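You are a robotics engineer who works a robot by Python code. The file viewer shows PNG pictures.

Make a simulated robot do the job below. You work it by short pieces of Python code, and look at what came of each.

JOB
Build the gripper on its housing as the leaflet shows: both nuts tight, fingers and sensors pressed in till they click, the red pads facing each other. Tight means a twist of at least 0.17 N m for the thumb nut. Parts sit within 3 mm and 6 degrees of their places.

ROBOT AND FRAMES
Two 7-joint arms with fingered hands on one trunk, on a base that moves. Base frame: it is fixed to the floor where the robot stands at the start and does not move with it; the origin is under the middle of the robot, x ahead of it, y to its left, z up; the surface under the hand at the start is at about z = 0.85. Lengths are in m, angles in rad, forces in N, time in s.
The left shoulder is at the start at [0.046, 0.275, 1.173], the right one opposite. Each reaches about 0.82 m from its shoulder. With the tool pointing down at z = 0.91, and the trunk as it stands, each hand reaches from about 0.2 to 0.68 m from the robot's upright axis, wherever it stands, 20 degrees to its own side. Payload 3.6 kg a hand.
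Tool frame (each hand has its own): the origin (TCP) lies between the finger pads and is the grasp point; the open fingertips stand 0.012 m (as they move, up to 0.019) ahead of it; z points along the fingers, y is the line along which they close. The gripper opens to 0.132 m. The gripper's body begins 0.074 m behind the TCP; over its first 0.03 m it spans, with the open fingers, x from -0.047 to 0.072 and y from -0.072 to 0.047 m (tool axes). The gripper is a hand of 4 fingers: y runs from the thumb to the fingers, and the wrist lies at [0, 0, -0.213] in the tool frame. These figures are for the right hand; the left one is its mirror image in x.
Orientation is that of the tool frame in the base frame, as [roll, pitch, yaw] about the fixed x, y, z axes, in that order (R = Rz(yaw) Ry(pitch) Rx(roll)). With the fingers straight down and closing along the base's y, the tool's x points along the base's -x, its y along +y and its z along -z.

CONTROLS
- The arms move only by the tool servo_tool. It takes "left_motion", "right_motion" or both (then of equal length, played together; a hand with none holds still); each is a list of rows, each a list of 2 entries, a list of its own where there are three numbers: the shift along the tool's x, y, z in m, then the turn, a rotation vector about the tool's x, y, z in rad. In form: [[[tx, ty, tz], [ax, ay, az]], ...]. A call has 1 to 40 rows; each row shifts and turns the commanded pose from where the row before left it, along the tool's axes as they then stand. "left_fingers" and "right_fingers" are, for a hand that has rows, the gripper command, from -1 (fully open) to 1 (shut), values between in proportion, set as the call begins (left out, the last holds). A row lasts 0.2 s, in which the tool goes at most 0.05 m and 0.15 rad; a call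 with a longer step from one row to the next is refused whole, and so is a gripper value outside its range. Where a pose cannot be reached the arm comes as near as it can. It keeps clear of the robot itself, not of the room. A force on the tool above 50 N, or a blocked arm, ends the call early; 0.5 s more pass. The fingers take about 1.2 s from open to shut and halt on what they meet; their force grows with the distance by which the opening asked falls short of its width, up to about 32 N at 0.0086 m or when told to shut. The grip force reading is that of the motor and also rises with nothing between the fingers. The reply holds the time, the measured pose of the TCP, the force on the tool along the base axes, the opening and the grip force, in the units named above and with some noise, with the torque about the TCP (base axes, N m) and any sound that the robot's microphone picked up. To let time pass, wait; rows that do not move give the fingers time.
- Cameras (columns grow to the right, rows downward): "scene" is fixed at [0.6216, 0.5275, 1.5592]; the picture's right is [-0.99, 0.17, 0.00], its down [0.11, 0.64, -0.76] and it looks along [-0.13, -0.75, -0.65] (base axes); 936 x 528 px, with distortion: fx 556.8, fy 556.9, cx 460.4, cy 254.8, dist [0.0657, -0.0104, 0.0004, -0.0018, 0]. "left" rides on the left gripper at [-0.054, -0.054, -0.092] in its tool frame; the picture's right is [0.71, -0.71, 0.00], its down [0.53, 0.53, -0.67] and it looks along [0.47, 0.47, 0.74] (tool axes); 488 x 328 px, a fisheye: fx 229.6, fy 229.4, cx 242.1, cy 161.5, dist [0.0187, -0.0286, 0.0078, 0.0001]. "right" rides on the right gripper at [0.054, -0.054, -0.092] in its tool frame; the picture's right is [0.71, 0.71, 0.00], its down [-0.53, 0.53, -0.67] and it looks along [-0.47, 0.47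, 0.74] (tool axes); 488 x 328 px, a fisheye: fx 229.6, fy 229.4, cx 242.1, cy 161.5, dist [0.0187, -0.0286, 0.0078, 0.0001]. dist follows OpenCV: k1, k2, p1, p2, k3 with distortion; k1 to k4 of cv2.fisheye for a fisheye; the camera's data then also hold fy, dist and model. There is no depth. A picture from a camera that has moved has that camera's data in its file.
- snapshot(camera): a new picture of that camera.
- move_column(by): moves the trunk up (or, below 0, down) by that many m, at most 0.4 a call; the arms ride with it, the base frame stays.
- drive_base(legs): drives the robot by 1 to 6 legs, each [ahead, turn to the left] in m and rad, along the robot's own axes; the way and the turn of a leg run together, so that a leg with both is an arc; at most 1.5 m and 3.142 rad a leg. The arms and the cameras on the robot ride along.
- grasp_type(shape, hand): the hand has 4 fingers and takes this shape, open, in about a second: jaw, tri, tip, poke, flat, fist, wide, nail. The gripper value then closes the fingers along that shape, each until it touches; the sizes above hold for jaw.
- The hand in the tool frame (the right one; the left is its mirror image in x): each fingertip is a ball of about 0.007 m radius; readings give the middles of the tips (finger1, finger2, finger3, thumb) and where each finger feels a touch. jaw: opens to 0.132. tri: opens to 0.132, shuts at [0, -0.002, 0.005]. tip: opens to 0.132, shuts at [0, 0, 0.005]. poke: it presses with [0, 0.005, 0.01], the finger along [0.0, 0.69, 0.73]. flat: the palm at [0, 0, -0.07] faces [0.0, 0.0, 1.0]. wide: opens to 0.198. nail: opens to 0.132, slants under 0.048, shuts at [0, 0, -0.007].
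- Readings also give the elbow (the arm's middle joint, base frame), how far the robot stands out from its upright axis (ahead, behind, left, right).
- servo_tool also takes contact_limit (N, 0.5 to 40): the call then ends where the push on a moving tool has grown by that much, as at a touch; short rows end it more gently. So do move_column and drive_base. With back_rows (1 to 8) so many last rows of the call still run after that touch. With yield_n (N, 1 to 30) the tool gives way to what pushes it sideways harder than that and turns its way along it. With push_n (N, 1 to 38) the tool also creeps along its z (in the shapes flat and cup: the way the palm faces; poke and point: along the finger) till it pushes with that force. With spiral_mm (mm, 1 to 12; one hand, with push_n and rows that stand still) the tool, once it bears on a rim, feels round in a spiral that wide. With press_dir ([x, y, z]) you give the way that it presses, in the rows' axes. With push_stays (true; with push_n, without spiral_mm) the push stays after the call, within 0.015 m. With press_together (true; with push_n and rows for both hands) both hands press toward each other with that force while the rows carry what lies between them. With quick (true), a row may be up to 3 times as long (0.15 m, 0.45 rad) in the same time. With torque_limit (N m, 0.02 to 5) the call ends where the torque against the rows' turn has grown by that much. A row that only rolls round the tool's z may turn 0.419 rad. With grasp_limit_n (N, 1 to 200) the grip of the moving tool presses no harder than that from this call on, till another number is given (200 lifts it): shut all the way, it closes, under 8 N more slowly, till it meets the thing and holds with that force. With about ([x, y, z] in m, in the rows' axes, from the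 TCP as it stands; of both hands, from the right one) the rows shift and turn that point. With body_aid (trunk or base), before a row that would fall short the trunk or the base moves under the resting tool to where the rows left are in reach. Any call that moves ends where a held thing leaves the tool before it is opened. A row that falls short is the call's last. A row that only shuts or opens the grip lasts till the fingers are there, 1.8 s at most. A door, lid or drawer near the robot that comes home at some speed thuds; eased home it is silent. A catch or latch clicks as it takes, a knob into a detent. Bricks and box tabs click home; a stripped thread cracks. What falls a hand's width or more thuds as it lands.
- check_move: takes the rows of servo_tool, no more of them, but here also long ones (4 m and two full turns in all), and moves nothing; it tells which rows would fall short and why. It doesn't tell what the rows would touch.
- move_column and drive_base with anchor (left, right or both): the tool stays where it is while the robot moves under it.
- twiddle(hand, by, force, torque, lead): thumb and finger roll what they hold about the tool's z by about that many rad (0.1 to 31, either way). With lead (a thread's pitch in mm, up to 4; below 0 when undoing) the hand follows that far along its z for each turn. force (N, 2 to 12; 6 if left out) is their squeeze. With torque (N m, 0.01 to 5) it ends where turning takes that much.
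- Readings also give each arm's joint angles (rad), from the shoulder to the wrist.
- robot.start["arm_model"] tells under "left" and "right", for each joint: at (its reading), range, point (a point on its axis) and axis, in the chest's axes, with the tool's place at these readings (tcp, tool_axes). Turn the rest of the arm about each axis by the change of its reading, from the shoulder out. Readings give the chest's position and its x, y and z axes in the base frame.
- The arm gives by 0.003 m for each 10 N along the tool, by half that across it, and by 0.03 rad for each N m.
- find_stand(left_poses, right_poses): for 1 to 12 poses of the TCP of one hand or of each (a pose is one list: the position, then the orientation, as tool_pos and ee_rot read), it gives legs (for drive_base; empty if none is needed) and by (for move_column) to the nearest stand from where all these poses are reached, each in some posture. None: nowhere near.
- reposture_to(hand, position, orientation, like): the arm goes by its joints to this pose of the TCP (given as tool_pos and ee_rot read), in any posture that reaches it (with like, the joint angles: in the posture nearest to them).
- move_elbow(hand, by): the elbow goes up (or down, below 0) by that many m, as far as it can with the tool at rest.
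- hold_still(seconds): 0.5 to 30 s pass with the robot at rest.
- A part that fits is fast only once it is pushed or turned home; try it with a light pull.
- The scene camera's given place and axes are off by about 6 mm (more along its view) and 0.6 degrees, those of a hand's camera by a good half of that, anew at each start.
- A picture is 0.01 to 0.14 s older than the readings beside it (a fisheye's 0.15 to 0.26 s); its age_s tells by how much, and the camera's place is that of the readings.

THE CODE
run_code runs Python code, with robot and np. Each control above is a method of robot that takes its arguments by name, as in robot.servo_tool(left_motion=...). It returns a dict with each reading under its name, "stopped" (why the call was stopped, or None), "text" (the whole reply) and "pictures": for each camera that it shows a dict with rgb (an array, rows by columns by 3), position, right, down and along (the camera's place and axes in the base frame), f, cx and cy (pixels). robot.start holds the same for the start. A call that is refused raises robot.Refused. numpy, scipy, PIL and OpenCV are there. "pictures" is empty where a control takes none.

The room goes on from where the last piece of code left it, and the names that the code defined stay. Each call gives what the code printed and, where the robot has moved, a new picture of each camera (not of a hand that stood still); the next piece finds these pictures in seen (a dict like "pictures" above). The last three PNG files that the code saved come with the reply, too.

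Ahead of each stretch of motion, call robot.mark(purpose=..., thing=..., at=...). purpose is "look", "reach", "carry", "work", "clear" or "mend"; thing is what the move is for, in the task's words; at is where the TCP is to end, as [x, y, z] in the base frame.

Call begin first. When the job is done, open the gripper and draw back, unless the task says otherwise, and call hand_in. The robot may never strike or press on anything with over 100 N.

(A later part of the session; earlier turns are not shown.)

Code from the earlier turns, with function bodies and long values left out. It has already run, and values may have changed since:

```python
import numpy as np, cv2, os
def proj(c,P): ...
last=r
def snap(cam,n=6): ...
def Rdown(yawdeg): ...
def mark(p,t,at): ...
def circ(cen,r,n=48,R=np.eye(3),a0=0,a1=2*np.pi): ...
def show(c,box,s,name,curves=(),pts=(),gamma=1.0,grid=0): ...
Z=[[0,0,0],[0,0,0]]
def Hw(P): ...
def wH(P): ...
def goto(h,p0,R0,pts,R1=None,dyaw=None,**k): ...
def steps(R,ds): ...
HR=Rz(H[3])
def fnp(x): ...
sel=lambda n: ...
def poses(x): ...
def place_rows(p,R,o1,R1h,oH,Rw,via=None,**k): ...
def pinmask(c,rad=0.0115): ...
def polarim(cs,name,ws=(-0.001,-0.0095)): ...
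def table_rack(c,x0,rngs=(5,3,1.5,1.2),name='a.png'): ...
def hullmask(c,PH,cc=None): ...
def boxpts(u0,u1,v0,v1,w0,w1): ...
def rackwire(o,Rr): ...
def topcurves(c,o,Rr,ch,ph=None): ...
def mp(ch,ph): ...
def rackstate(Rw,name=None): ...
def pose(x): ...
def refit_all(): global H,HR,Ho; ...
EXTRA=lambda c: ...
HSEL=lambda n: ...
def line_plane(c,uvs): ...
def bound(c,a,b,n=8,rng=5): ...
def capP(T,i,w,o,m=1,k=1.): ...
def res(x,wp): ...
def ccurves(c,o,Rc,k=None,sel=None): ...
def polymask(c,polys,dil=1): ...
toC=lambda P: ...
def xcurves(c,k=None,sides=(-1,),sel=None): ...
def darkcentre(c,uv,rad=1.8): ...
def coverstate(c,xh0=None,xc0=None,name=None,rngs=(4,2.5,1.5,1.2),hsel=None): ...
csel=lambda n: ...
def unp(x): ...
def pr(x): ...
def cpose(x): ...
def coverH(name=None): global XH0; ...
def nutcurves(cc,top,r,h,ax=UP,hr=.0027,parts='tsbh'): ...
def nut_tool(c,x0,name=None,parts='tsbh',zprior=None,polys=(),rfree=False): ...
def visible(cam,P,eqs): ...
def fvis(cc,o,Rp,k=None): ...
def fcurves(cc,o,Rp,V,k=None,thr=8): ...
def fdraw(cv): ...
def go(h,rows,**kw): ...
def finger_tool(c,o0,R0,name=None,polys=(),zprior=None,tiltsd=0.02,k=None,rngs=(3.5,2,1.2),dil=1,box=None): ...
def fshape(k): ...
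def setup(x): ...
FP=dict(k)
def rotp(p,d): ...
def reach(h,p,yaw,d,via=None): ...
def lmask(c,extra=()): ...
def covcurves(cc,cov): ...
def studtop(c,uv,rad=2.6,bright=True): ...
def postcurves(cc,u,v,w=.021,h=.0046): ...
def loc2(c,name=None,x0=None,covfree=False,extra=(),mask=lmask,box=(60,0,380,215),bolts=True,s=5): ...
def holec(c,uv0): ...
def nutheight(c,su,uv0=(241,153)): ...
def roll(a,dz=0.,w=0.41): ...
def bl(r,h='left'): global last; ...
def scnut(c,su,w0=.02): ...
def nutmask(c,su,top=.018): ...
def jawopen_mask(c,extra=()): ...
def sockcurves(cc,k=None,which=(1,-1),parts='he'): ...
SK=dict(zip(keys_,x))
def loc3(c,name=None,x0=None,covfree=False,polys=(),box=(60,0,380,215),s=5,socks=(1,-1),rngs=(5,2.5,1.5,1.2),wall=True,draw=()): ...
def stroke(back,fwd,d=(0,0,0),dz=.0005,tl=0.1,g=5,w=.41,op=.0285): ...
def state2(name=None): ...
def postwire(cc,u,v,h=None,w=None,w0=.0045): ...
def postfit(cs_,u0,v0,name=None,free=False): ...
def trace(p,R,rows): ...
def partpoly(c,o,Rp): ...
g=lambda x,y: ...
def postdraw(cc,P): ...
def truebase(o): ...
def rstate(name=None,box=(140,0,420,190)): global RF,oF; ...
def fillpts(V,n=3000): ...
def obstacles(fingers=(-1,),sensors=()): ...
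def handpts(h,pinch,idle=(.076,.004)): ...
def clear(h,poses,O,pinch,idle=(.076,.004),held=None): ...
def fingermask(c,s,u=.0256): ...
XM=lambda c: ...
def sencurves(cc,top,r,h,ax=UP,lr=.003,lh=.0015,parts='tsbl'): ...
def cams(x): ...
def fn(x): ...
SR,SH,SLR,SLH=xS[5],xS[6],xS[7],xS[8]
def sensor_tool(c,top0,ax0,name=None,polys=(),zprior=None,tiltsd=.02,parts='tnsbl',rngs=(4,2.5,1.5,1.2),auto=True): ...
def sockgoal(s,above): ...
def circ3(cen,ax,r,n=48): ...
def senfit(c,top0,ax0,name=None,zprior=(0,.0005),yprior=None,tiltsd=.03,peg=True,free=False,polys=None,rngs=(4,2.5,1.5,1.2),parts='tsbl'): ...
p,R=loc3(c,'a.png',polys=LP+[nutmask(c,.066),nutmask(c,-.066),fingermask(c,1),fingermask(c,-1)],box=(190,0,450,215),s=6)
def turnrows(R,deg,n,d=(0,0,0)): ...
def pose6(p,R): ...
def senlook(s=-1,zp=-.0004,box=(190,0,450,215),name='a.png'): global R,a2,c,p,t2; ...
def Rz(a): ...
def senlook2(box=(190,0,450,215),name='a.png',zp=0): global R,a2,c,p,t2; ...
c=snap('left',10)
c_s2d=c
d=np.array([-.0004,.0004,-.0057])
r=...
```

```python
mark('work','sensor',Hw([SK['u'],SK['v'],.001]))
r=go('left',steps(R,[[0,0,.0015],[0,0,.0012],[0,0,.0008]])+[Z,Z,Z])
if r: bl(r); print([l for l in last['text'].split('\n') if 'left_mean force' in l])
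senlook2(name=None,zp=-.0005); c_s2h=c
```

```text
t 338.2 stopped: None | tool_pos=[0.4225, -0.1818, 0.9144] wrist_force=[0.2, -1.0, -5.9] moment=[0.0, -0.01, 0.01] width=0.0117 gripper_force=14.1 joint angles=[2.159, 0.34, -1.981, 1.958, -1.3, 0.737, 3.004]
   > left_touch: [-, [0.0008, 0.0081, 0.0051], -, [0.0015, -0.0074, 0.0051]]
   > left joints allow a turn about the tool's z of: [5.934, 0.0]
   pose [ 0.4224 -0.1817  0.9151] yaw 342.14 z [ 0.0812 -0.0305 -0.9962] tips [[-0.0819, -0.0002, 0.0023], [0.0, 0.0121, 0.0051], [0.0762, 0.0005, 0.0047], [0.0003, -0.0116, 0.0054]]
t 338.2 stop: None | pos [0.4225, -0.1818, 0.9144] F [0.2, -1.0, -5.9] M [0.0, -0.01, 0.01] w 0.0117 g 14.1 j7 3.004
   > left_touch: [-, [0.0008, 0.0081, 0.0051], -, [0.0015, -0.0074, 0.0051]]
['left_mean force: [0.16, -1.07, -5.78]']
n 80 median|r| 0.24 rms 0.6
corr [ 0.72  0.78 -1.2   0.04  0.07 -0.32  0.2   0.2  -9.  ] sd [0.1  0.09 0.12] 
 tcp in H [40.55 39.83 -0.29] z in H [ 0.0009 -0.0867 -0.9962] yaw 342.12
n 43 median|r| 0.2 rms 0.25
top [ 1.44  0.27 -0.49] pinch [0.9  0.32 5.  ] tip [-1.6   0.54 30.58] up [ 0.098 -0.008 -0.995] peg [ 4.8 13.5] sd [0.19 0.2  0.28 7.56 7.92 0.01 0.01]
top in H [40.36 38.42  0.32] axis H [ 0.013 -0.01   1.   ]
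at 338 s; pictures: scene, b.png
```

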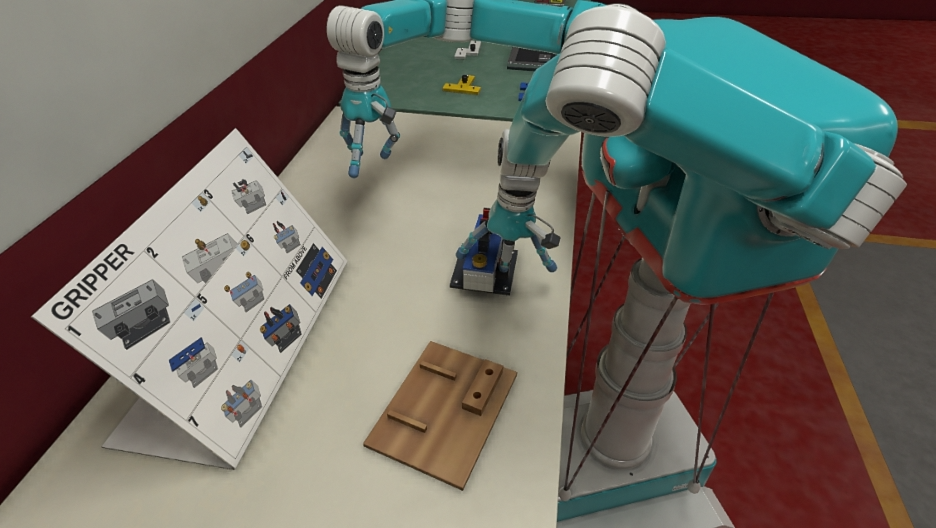

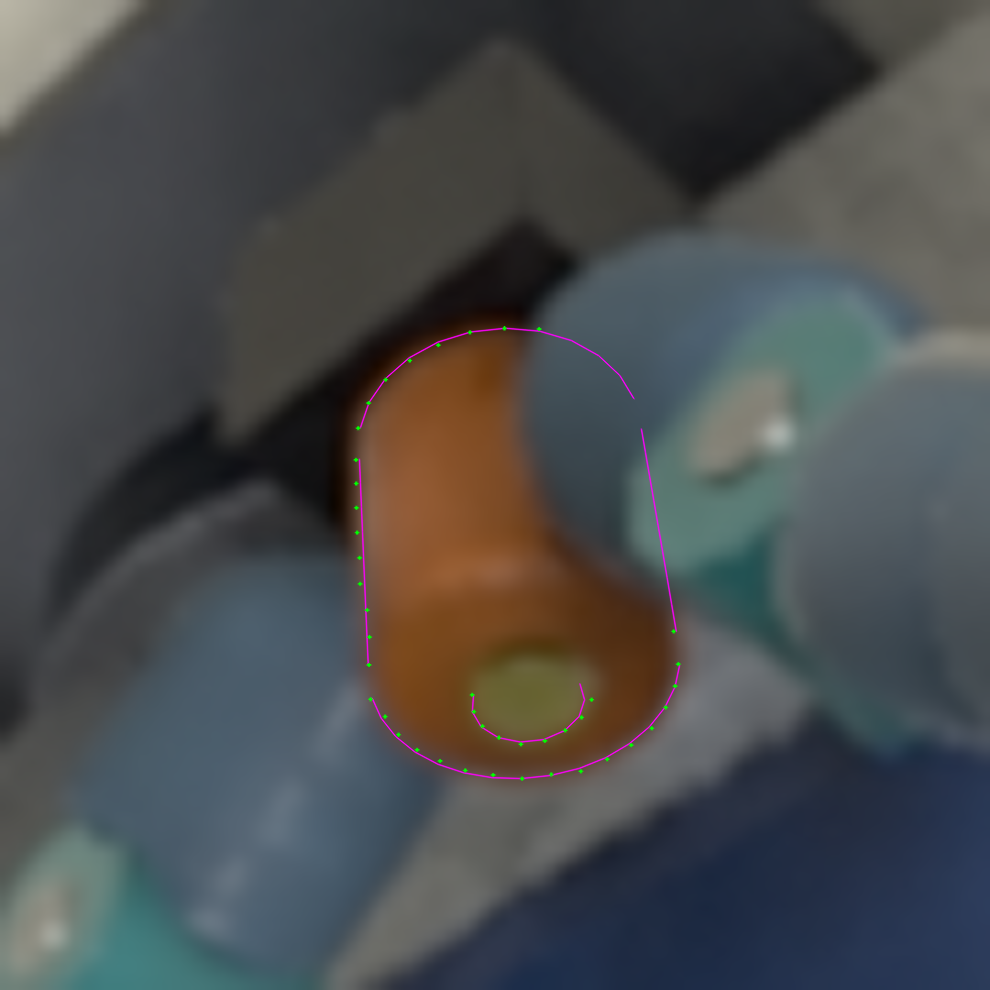

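```python
p0,R0=p.copy(),R.copy(); h0=wH(p0)
top=Hw([h0[0]+.004,h0[1]+.004,.10])
mark('clear','sensor',top)
r=go('left',steps(R,[[0,0,-.0008],[0,0,-.0006]]),grasp_limit_n=5); bl(r)
r=go('left',[Z,Z,Z],w=.028); bl(r)
ds=[HR@np.array(d) for d in ([0,.0006,.005],[0,.0008,.009],[.0005,.0005,.014],[.001,.0005,.018],[.001,.0005,.02],[.001,.0005,.018],[.0005,.0005,.011],[0,0,.005])]
rows=steps(R0,ds)
O4=obstacles((1,-1),(1,-1))
clear('left',trace(p0,R0,rows),O4,.021,idle=(.096,-.0095))
if r['left_width']>.022:
    r=go('left',rows+[Z,Z])
    if r: bl(r)
```

```text
t 339.1 stopped: None | tool_pos=[0.4227, -0.1816, 0.9151] wrist_force=[-0.3, 1.3, -1.7] moment=[0.0, 0.03, -0.02] width=0.0108 gripper_force=5.8 joint angles=[2.159, 0.339, -1.981, 1.955, -1.3, 0.737, 3.005]
   > left_touch: [-, [0.0011, 0.008, 0.0056], -, [0.0018, -0.0074, 0.0052]]
   > left joints allow a turn about the tool's z of: [5.934, 0.0]
   pose [ 0.4222 -0.1822  0.915 ] yaw 342.14 z [ 0.0823 -0.0308 -0.9961] tips [[-0.0819, -0.0002, 0.0023], [0.0, 0.0121, 0.0051], [0.0748, 0.0004, 0.0043], [-0.0003, -0.0122, 0.0048]]
t 339.1 stop: None | pos [0.4227, -0.1816, 0.9151] F [-0.3, 1.3, -1.7] M [0.0, 0.03, -0.02] w 0.0108 g 5.8 j7 3.005
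   > left_touch: [-, [0.0011, 0.008, 0.0056], -, [0.0018, -0.0074, 0.0052]]
t 341.0 stopped: None | tool_pos=[0.4225, -0.1819, 0.9153] wrist_force=[0.1, -0.1, 0.0] moment=[-0.02, 0.01, 0.01] width=0.0265 gripper_force=0.1 joint angles=[2.159, 0.339, -1.981, 1.955, -1.3, 0.737, 3.005]
   > left joints allow a turn about the tool's z of: [5.934, 0.0]
   pose [ 0.4223 -0.1831  0.915 ] yaw 342.07 z [ 0.0824 -0.0307 -0.9961] tips [[-0.0956, 0.0004, -0.0086], [0.0003, 0.0214, 0.0061], [0.0943, 0.0002, -0.0081], [-0.0001, -0.0196, 0.0054]]
t 341.0 stop: None | pos [0.4225, -0.1819, 0.9153] F [0.1, -0.1, 0.0] M [-0.02, 0.01, 0.01] w 0.0265 g 0.1 j7 3.005
pinch1/housing 3.5@0  pinch1/sensor1 5.8@0  pinch-1/housing 6.1@0  pinch-1/sensor1 7.1@0  pinch1/sock1 12.2@0  pinch-1/sock1 12.8@0  idle1/finger1 13.9@0
t 343.1 stopped: None | tool_pos=[0.4194, -0.1771, 1.0146] wrist_force=[-0.4, 0.0, 1.3] moment=[-0.02, 0.0, 0.03] width=0.0265 gripper_force=0.0 joint angles=[2.285, 0.536, -1.815, 1.983, -1.066, 0.948, 2.834]
   > left joints allow a turn about the tool's z of: [5.934, -1.396]
   pose [ 0.4196 -0.1768  1.0144] yaw 342.18 z [ 0.0829 -0.0305 -0.9961] tips [[-0.0956, 0.0004, -0.0086], [0.0003, 0.0214, 0.0061], [0.0943, 0.0002, -0.0081], [-0.0001, -0.0196, 0.0054]]
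t 343.1 stop: None | pos [0.4194, -0.1771, 1.0146] F [-0.4, 0.0, 1.3] M [-0.02, 0.0, 0.03] w 0.0265 g 0.0 j7 2.834
at 343 s; pictures: scene, left
```

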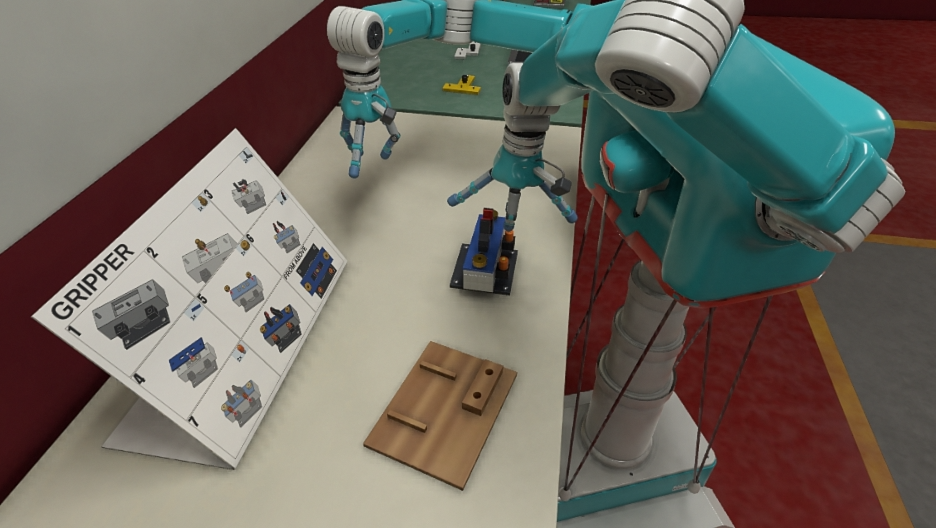

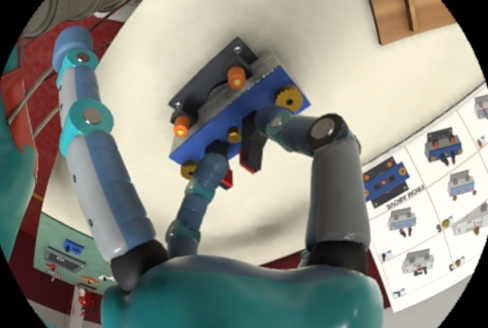

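```python
c=snap('left',12); c_fin=c
LO=[[(50,20),(100,20),(120,110),(160,250),(100,262),(58,140)],[(253,112),(266,102),(300,112),(340,112),(350,140),(372,250),(305,255),(308,160),(262,138)],[(205,150),(228,152),(226,180),(200,256),(165,256),(186,185)]]
p,R=loc3(c,'a.png',polys=LO+[nutmask(c,.066),nutmask(c,-.066),fingermask(c,1),fingermask(c,-1)],box=(155,25,325,205),s=8,
   draw=[circ((s*SK['u'],SK['v'],w),SR,32) for s in (1,-1) for w in (0,)]+[circ((s*.066,0,.0183),.0115,32) for s in (1,-1)])
show(c,(350,90,488,300),7,'b.png')
print(FP)
```

```text
n 161 median|r| 0.28 rms 0.46
corr [ 0.11  0.22 -0.7  -0.34 -0.47 -0.88  0.2   0.2  -9.  ] sd [0.17 0.16 0.22] 
 tcp in H [43.4  44.58 99.58] z in H [ 0.0012 -0.0889 -0.996 ] yaw 342.13
{'a': np.float64(0.008326135929216504), 'b': np.float64(0.008281200636932374), 'hs': np.float64(0.02406906771757899), 'x1': np.float64(0.00021667291748362423), 'h1': np.float64(0.033387142847159795), 'x2': np.float64(0.006309125072402708), 'ht': np.float64(0.05597114570231444), 'xf': np.float64(0.012441824917249244), 'h2': np.float64(0.03456402810654616), 'xp': np.float64(0.014623075998453526), 'p0': np.float64(0.03658951217728181), 'p1': np.float64(0.05574973273194473), 'pb': np.float64(0.008187971633369328), 'hf': np.float64(0.015636310251571535)}
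at 343 s; pictures: a.png, b.png
```

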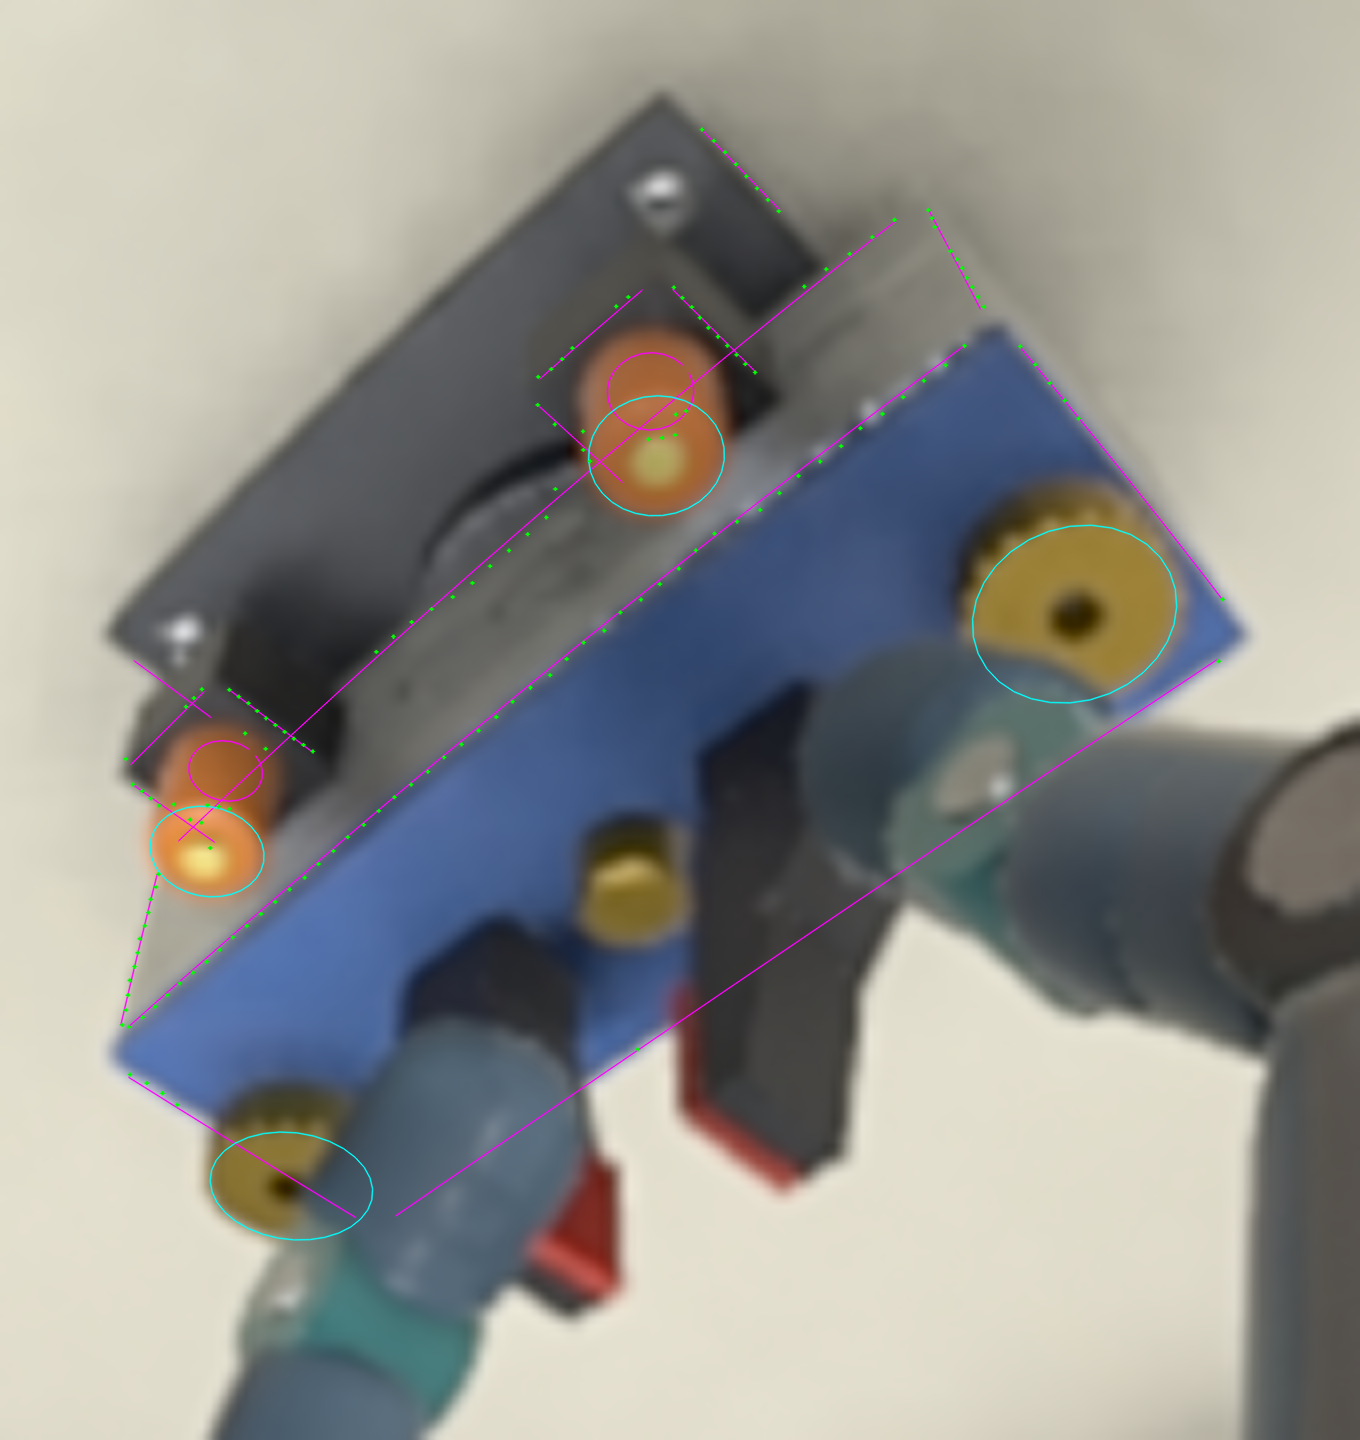

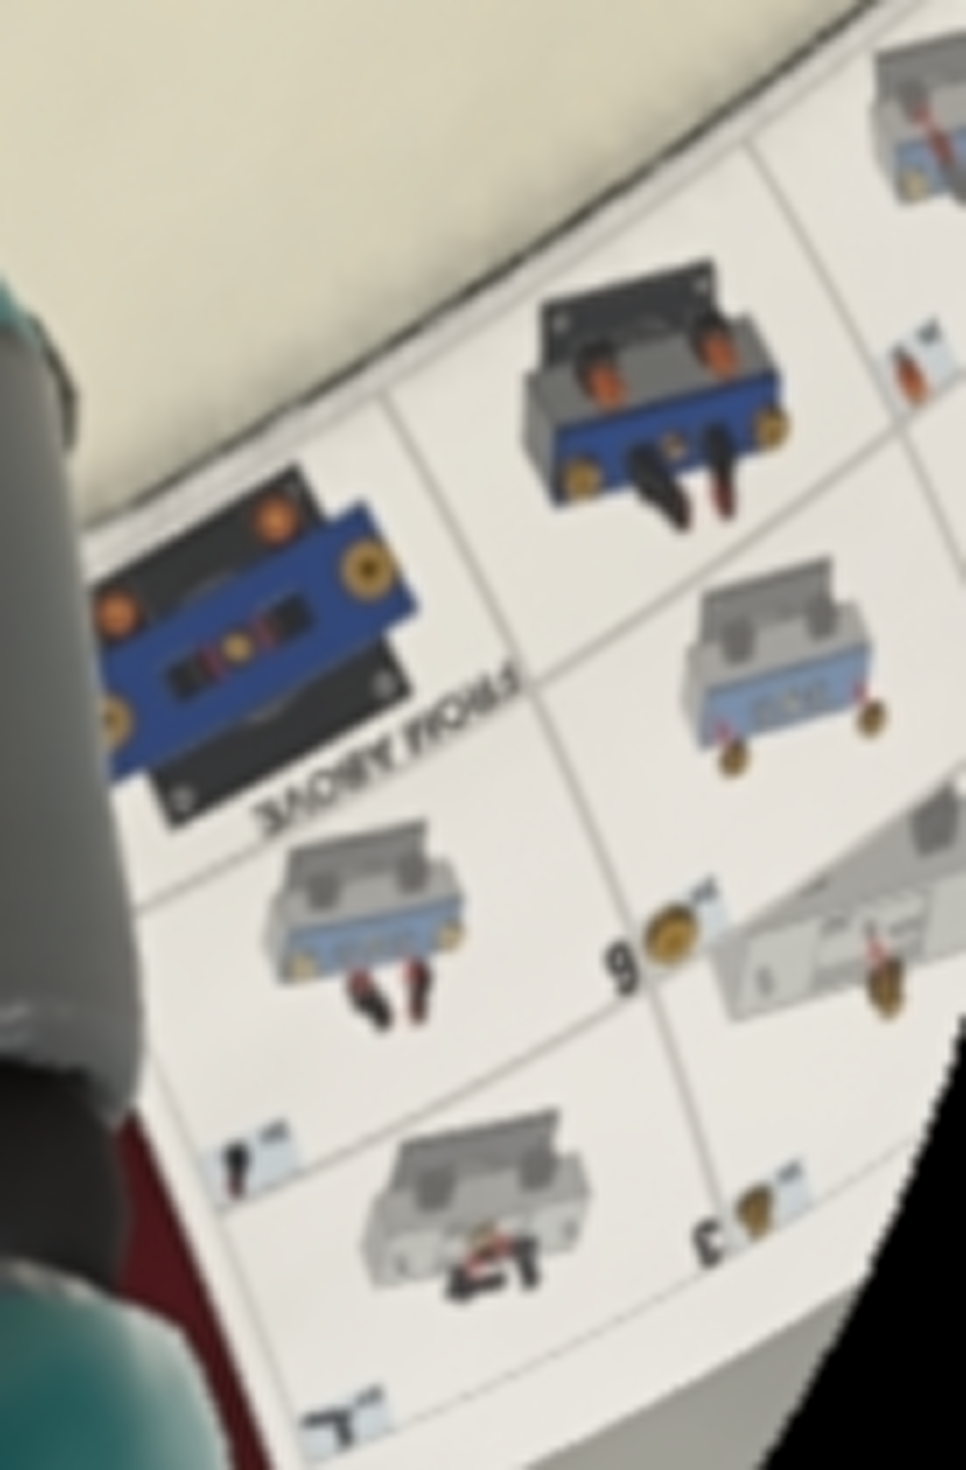

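```python
from scipy.spatial import ConvexHull
E_,pieces=fshape(FP)
def fwire(cc,s,u,w=.0068,v=0):
    return [proj(cc,Hw(np.linspace(a,b,6)*[-s,1,1]+[u,v,w])) for _,a,b in E_]
cc=c['cal']
show(c,(195,100,285,200),14,'a.png',curves=fwire(cc,1,.0258)+fwire(cc,-1,-.0258),gamma=.6)
cc2=c_s2d['cal']
show(c_s2d,(195,155,295,275),12,'b.png',curves=fwire(cc2,1,.0258)+fwire(cc2,-1,-.0258),gamma=.6)
```

```text
at 343 s; pictures: a.png, b.png
```

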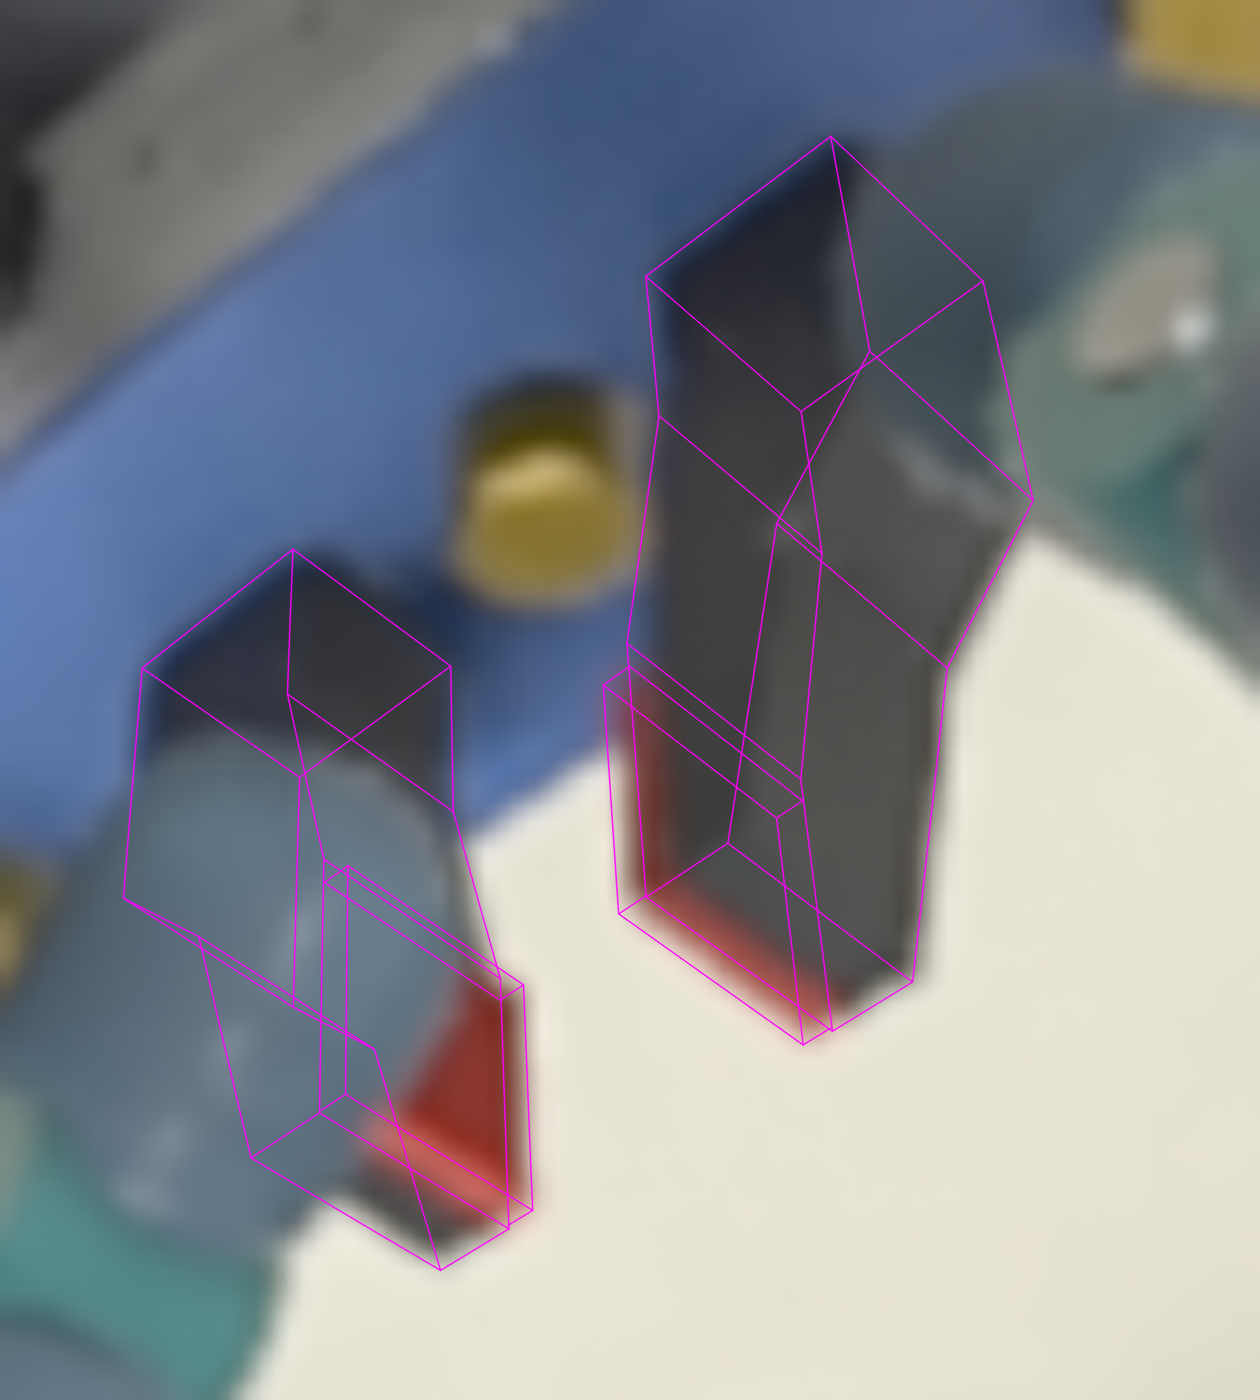

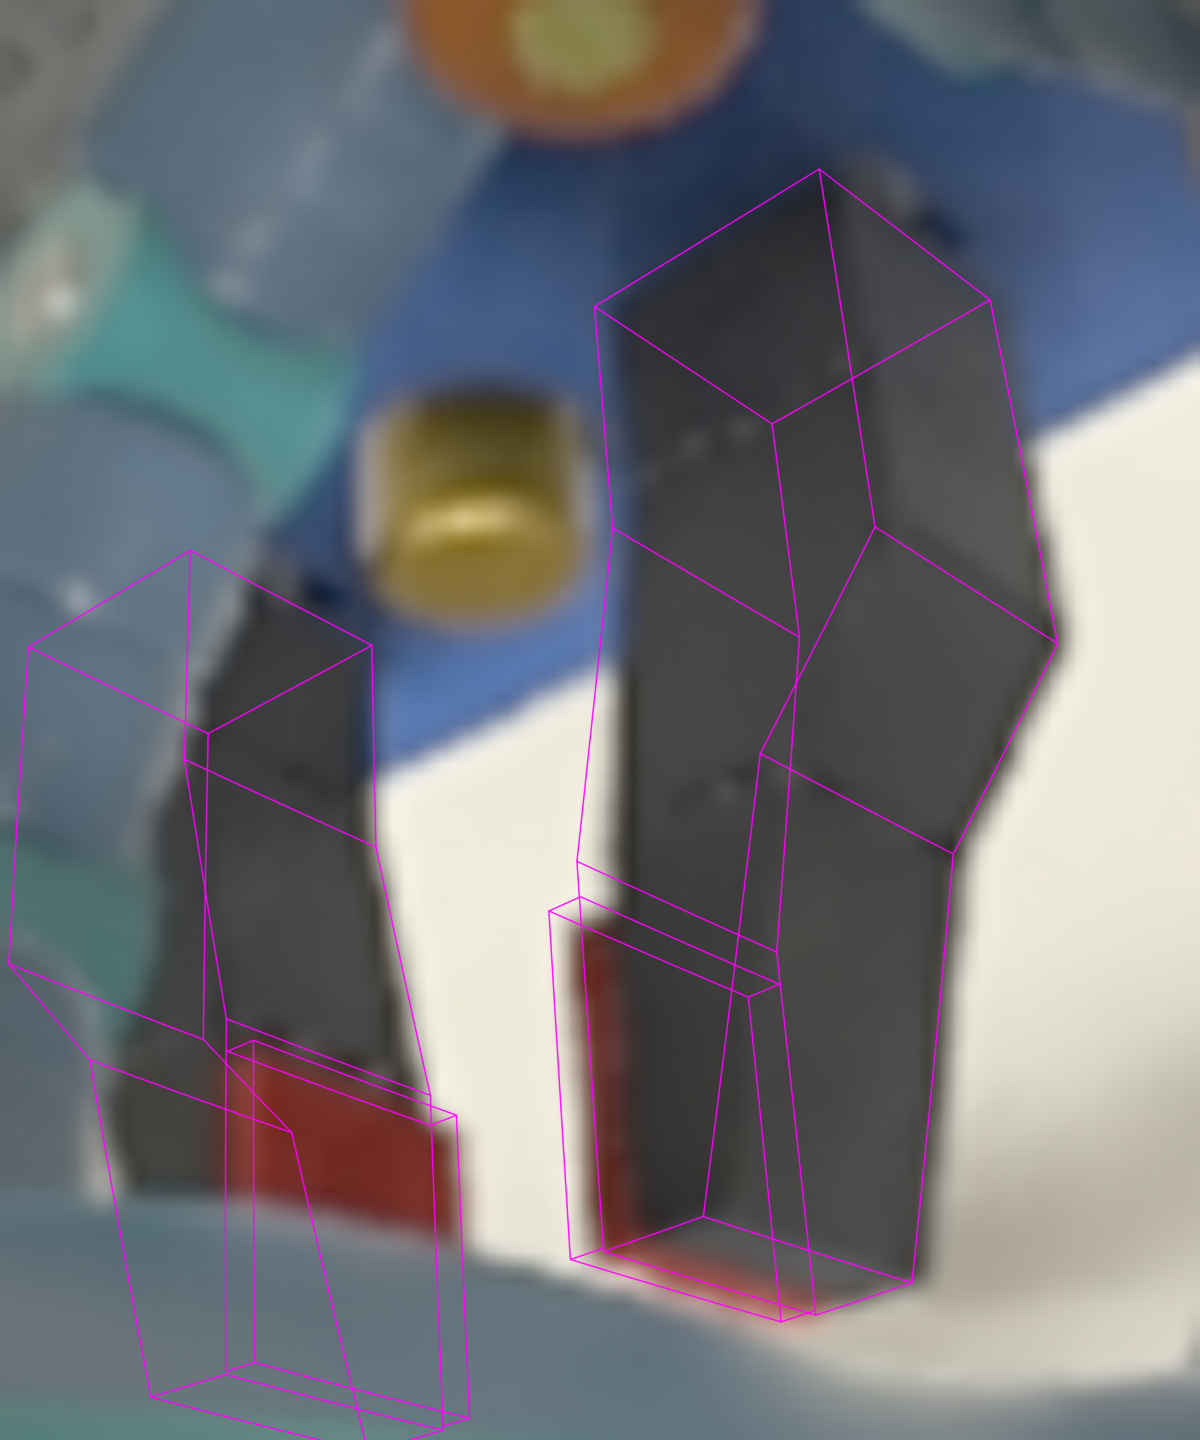

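```python
p0,R0=p.copy(),R.copy()
end=np.array([.43,.12,1.06]); R1=Rdown(315.)
rows=goto('left',p0,R0,[p0+[0,.015,.035],end],R1,vmax=.035,turn=(.2,1.))
t=robot.check_move(left_motion=rows)['text'].split('\n')[0]; print(len(rows),t)
clear('left',trace(p0,R0,rows),O4,.073,idle=(.096,.005))
if 'every row is in reach' in t:
    mark('clear','gripper',end)
    rr=rows+[Z,Z]
    r=robot.servo_tool(left_motion=rr,right_motion=[Z]*len(rr),left_fingers=-1,right_fingers=-1); bl(r); bl(r,'right')
    cs=snap('scene',8); show(cs,(420,185,550,310),10,'a.png',gamma=.8)
```

```text
12 every row is in reach
pinch1/finger-1 46.7@0  pinch1/finger1 58.3@0  idle1/finger1 65.3@0  idle1/finger-1 83.5@0  pinch1/nut-1 90.0@0  pinch1/sensor-1 93.7@0  idle1/nut1 94.5@0
t 346.1 stop: None | pos [0.4283, 0.1204, 1.0598] F [0.2, 0.3, 1.3] M [0.01, -0.02, -0.05] w 0.1319 g 0.1 j7 1.703
t 346.1 stop: None | pos [0.6272, -0.4037, 1.0256] F [-0.1, -0.9, 0.5] M [-0.01, 0.01, 0.0] w 0.1308 g 0.0 j7 -1.833
at 346 s; pictures: scene, right, left, a.png
```

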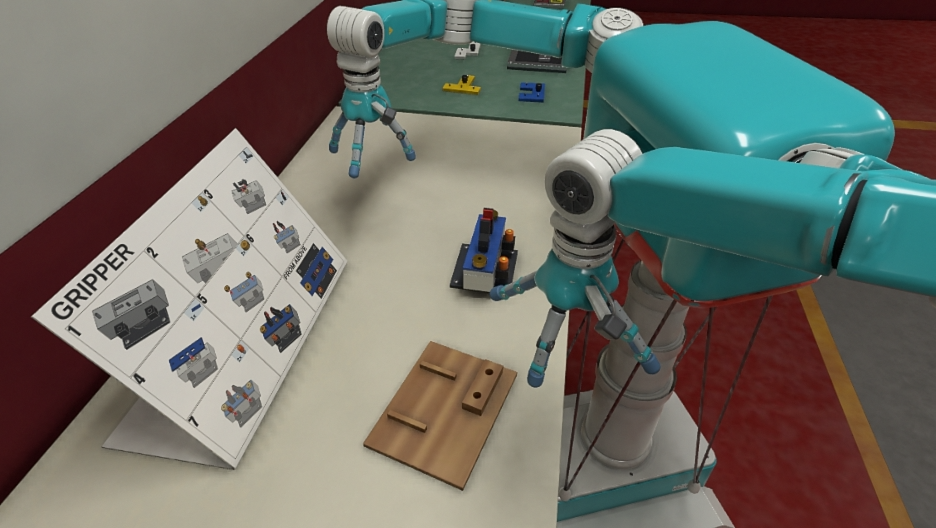

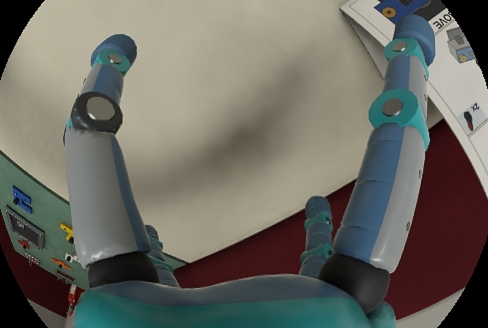

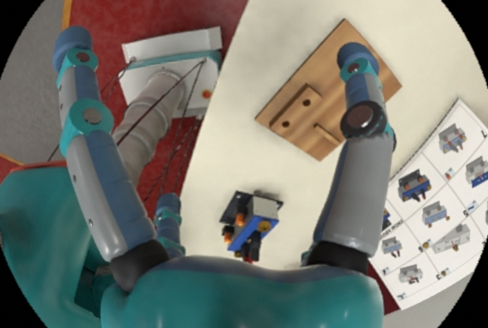

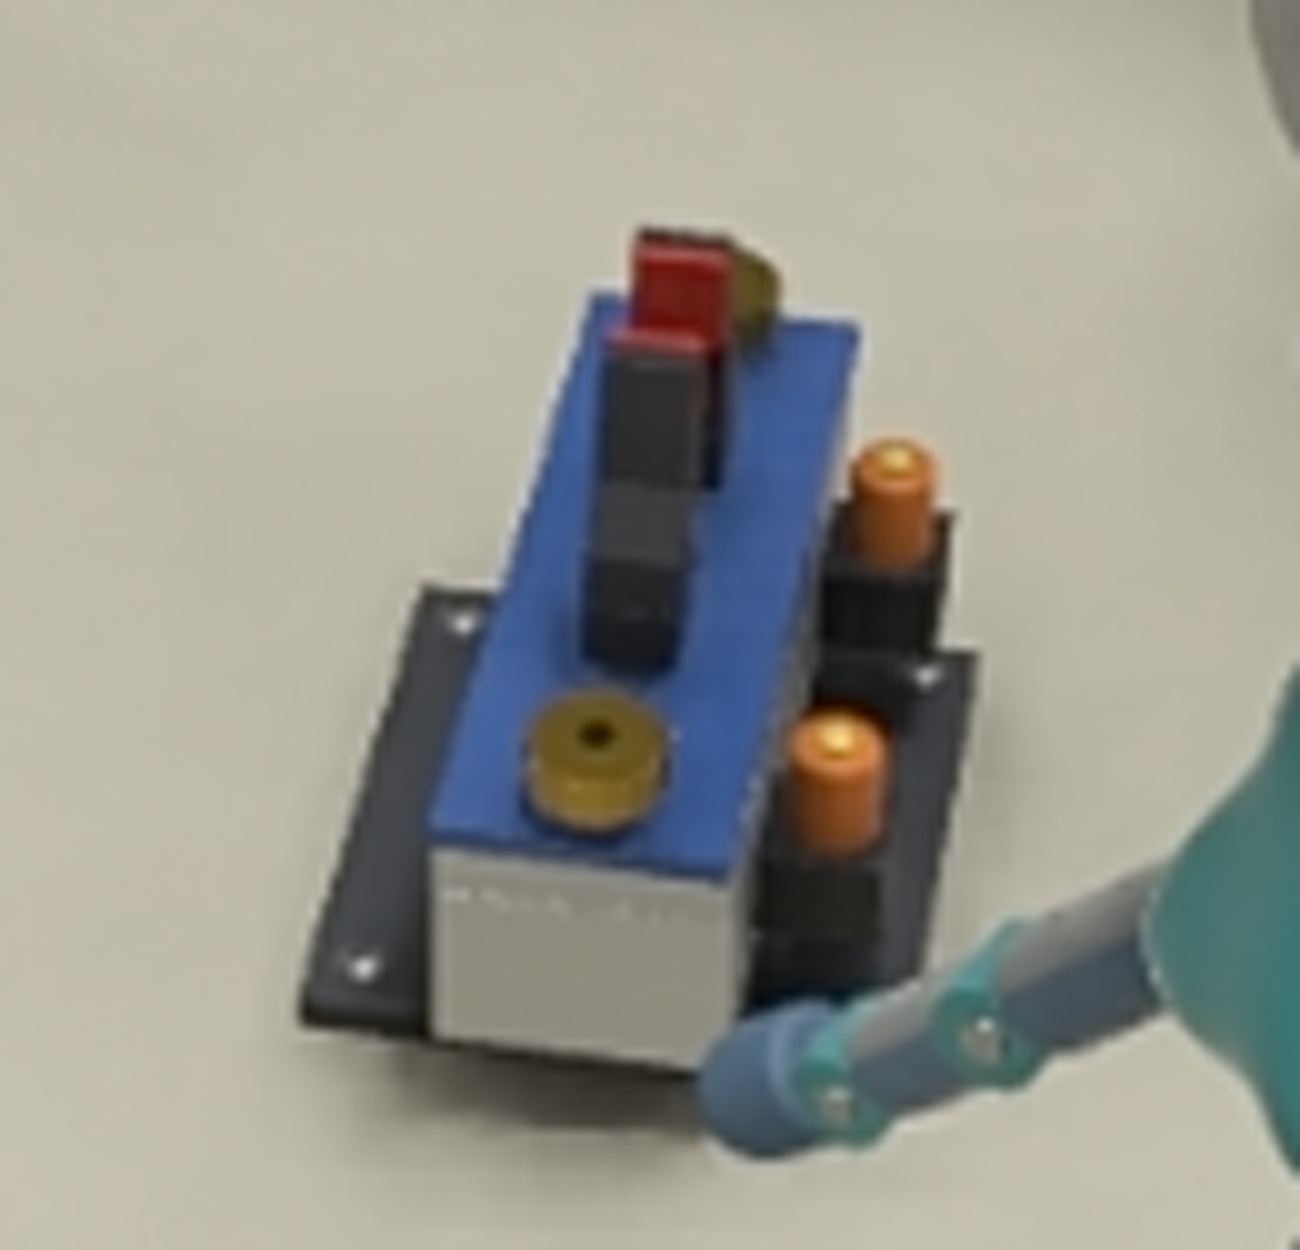

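```python
from PIL import Image
a=robot.start['pictures']['scene']['rgb']; b=cs['rgb']
Image.fromarray(np.concatenate([a,b],0)).resize((1404,1584)).save('a.png')
cl=snap('left',6); show(cl,(170,50,240,130),10,'b.png')
```

```text
at 346 s; pictures: a.png, b.png
```

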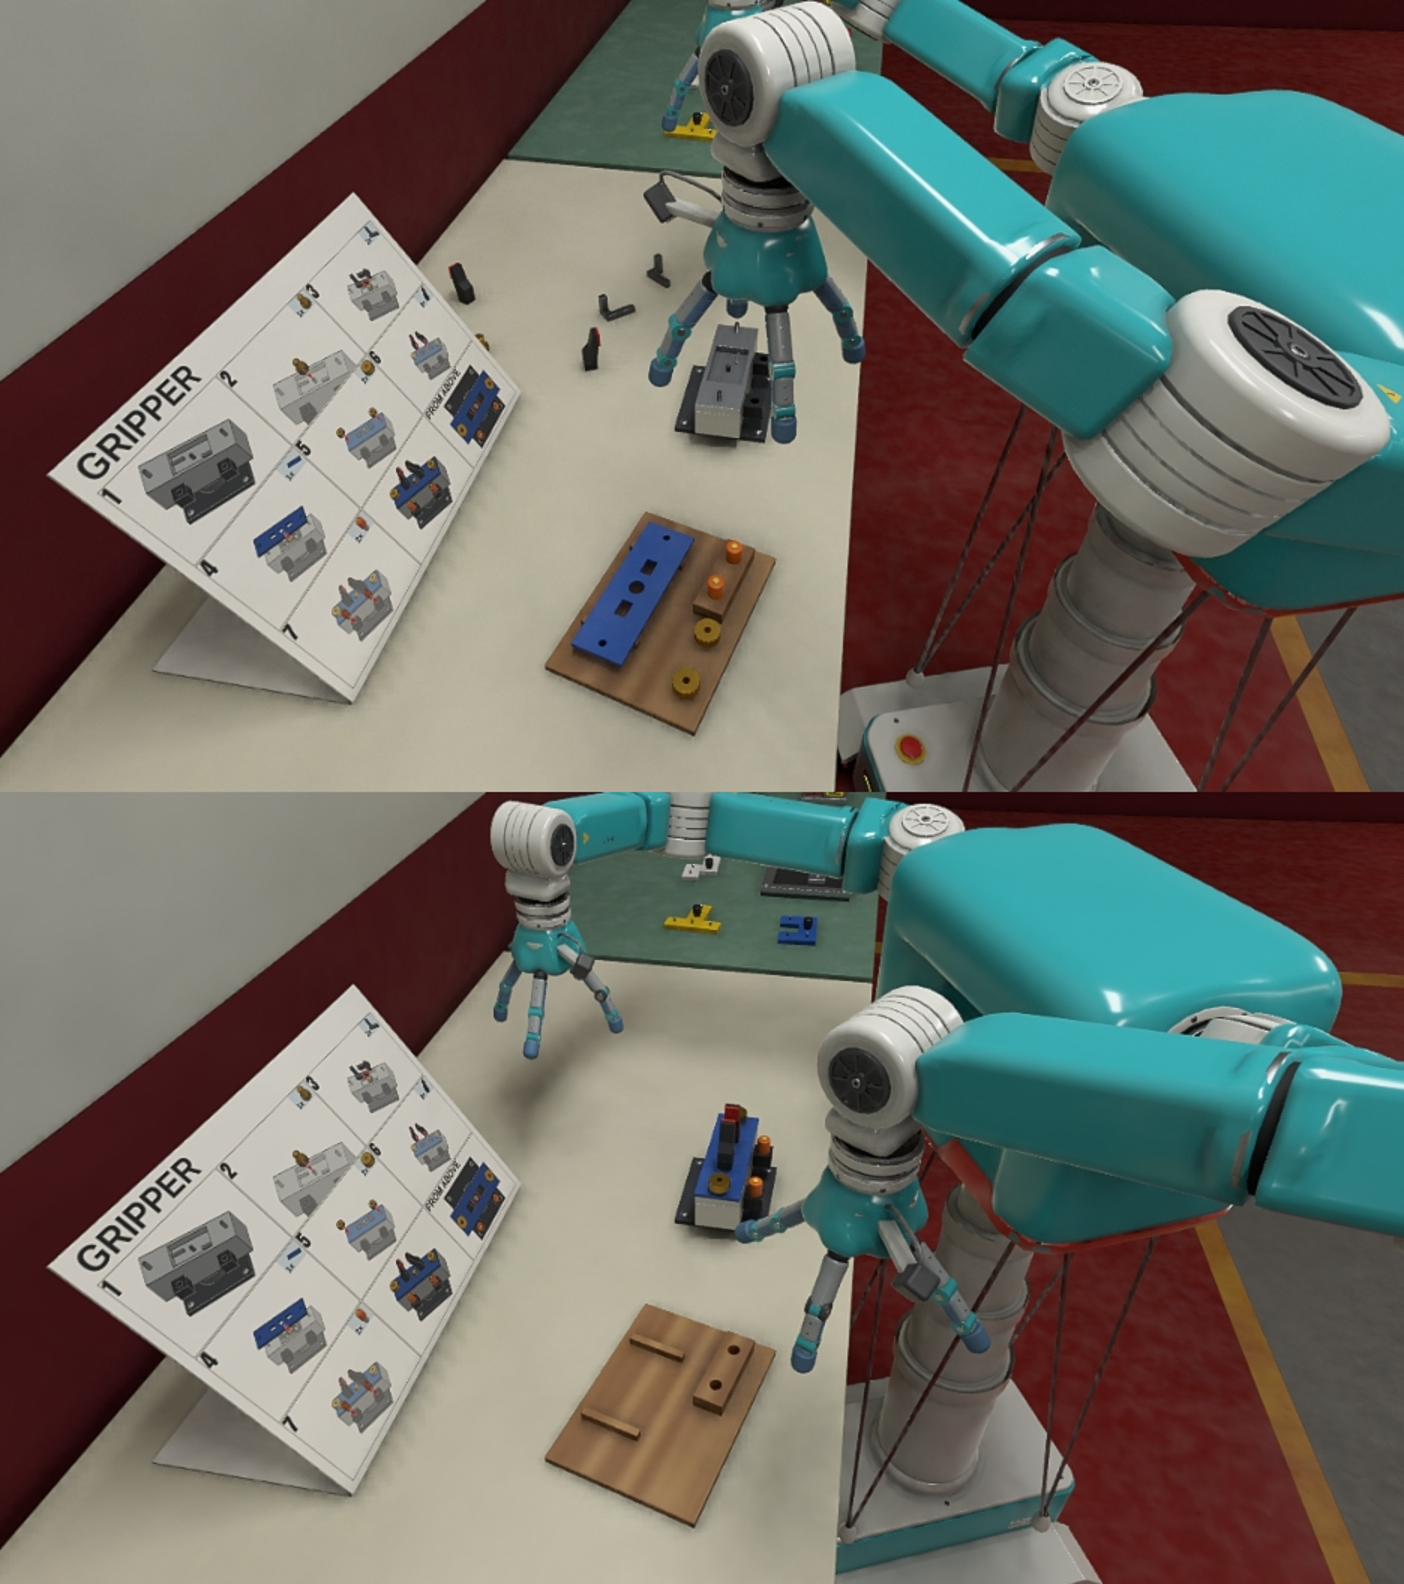

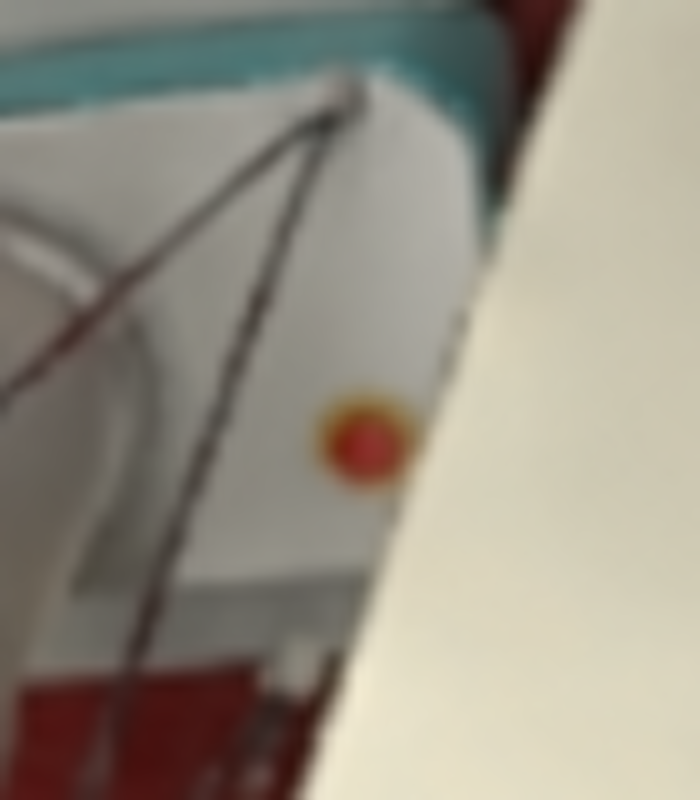

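Request:
hand_in()

```text
Handed in.
```

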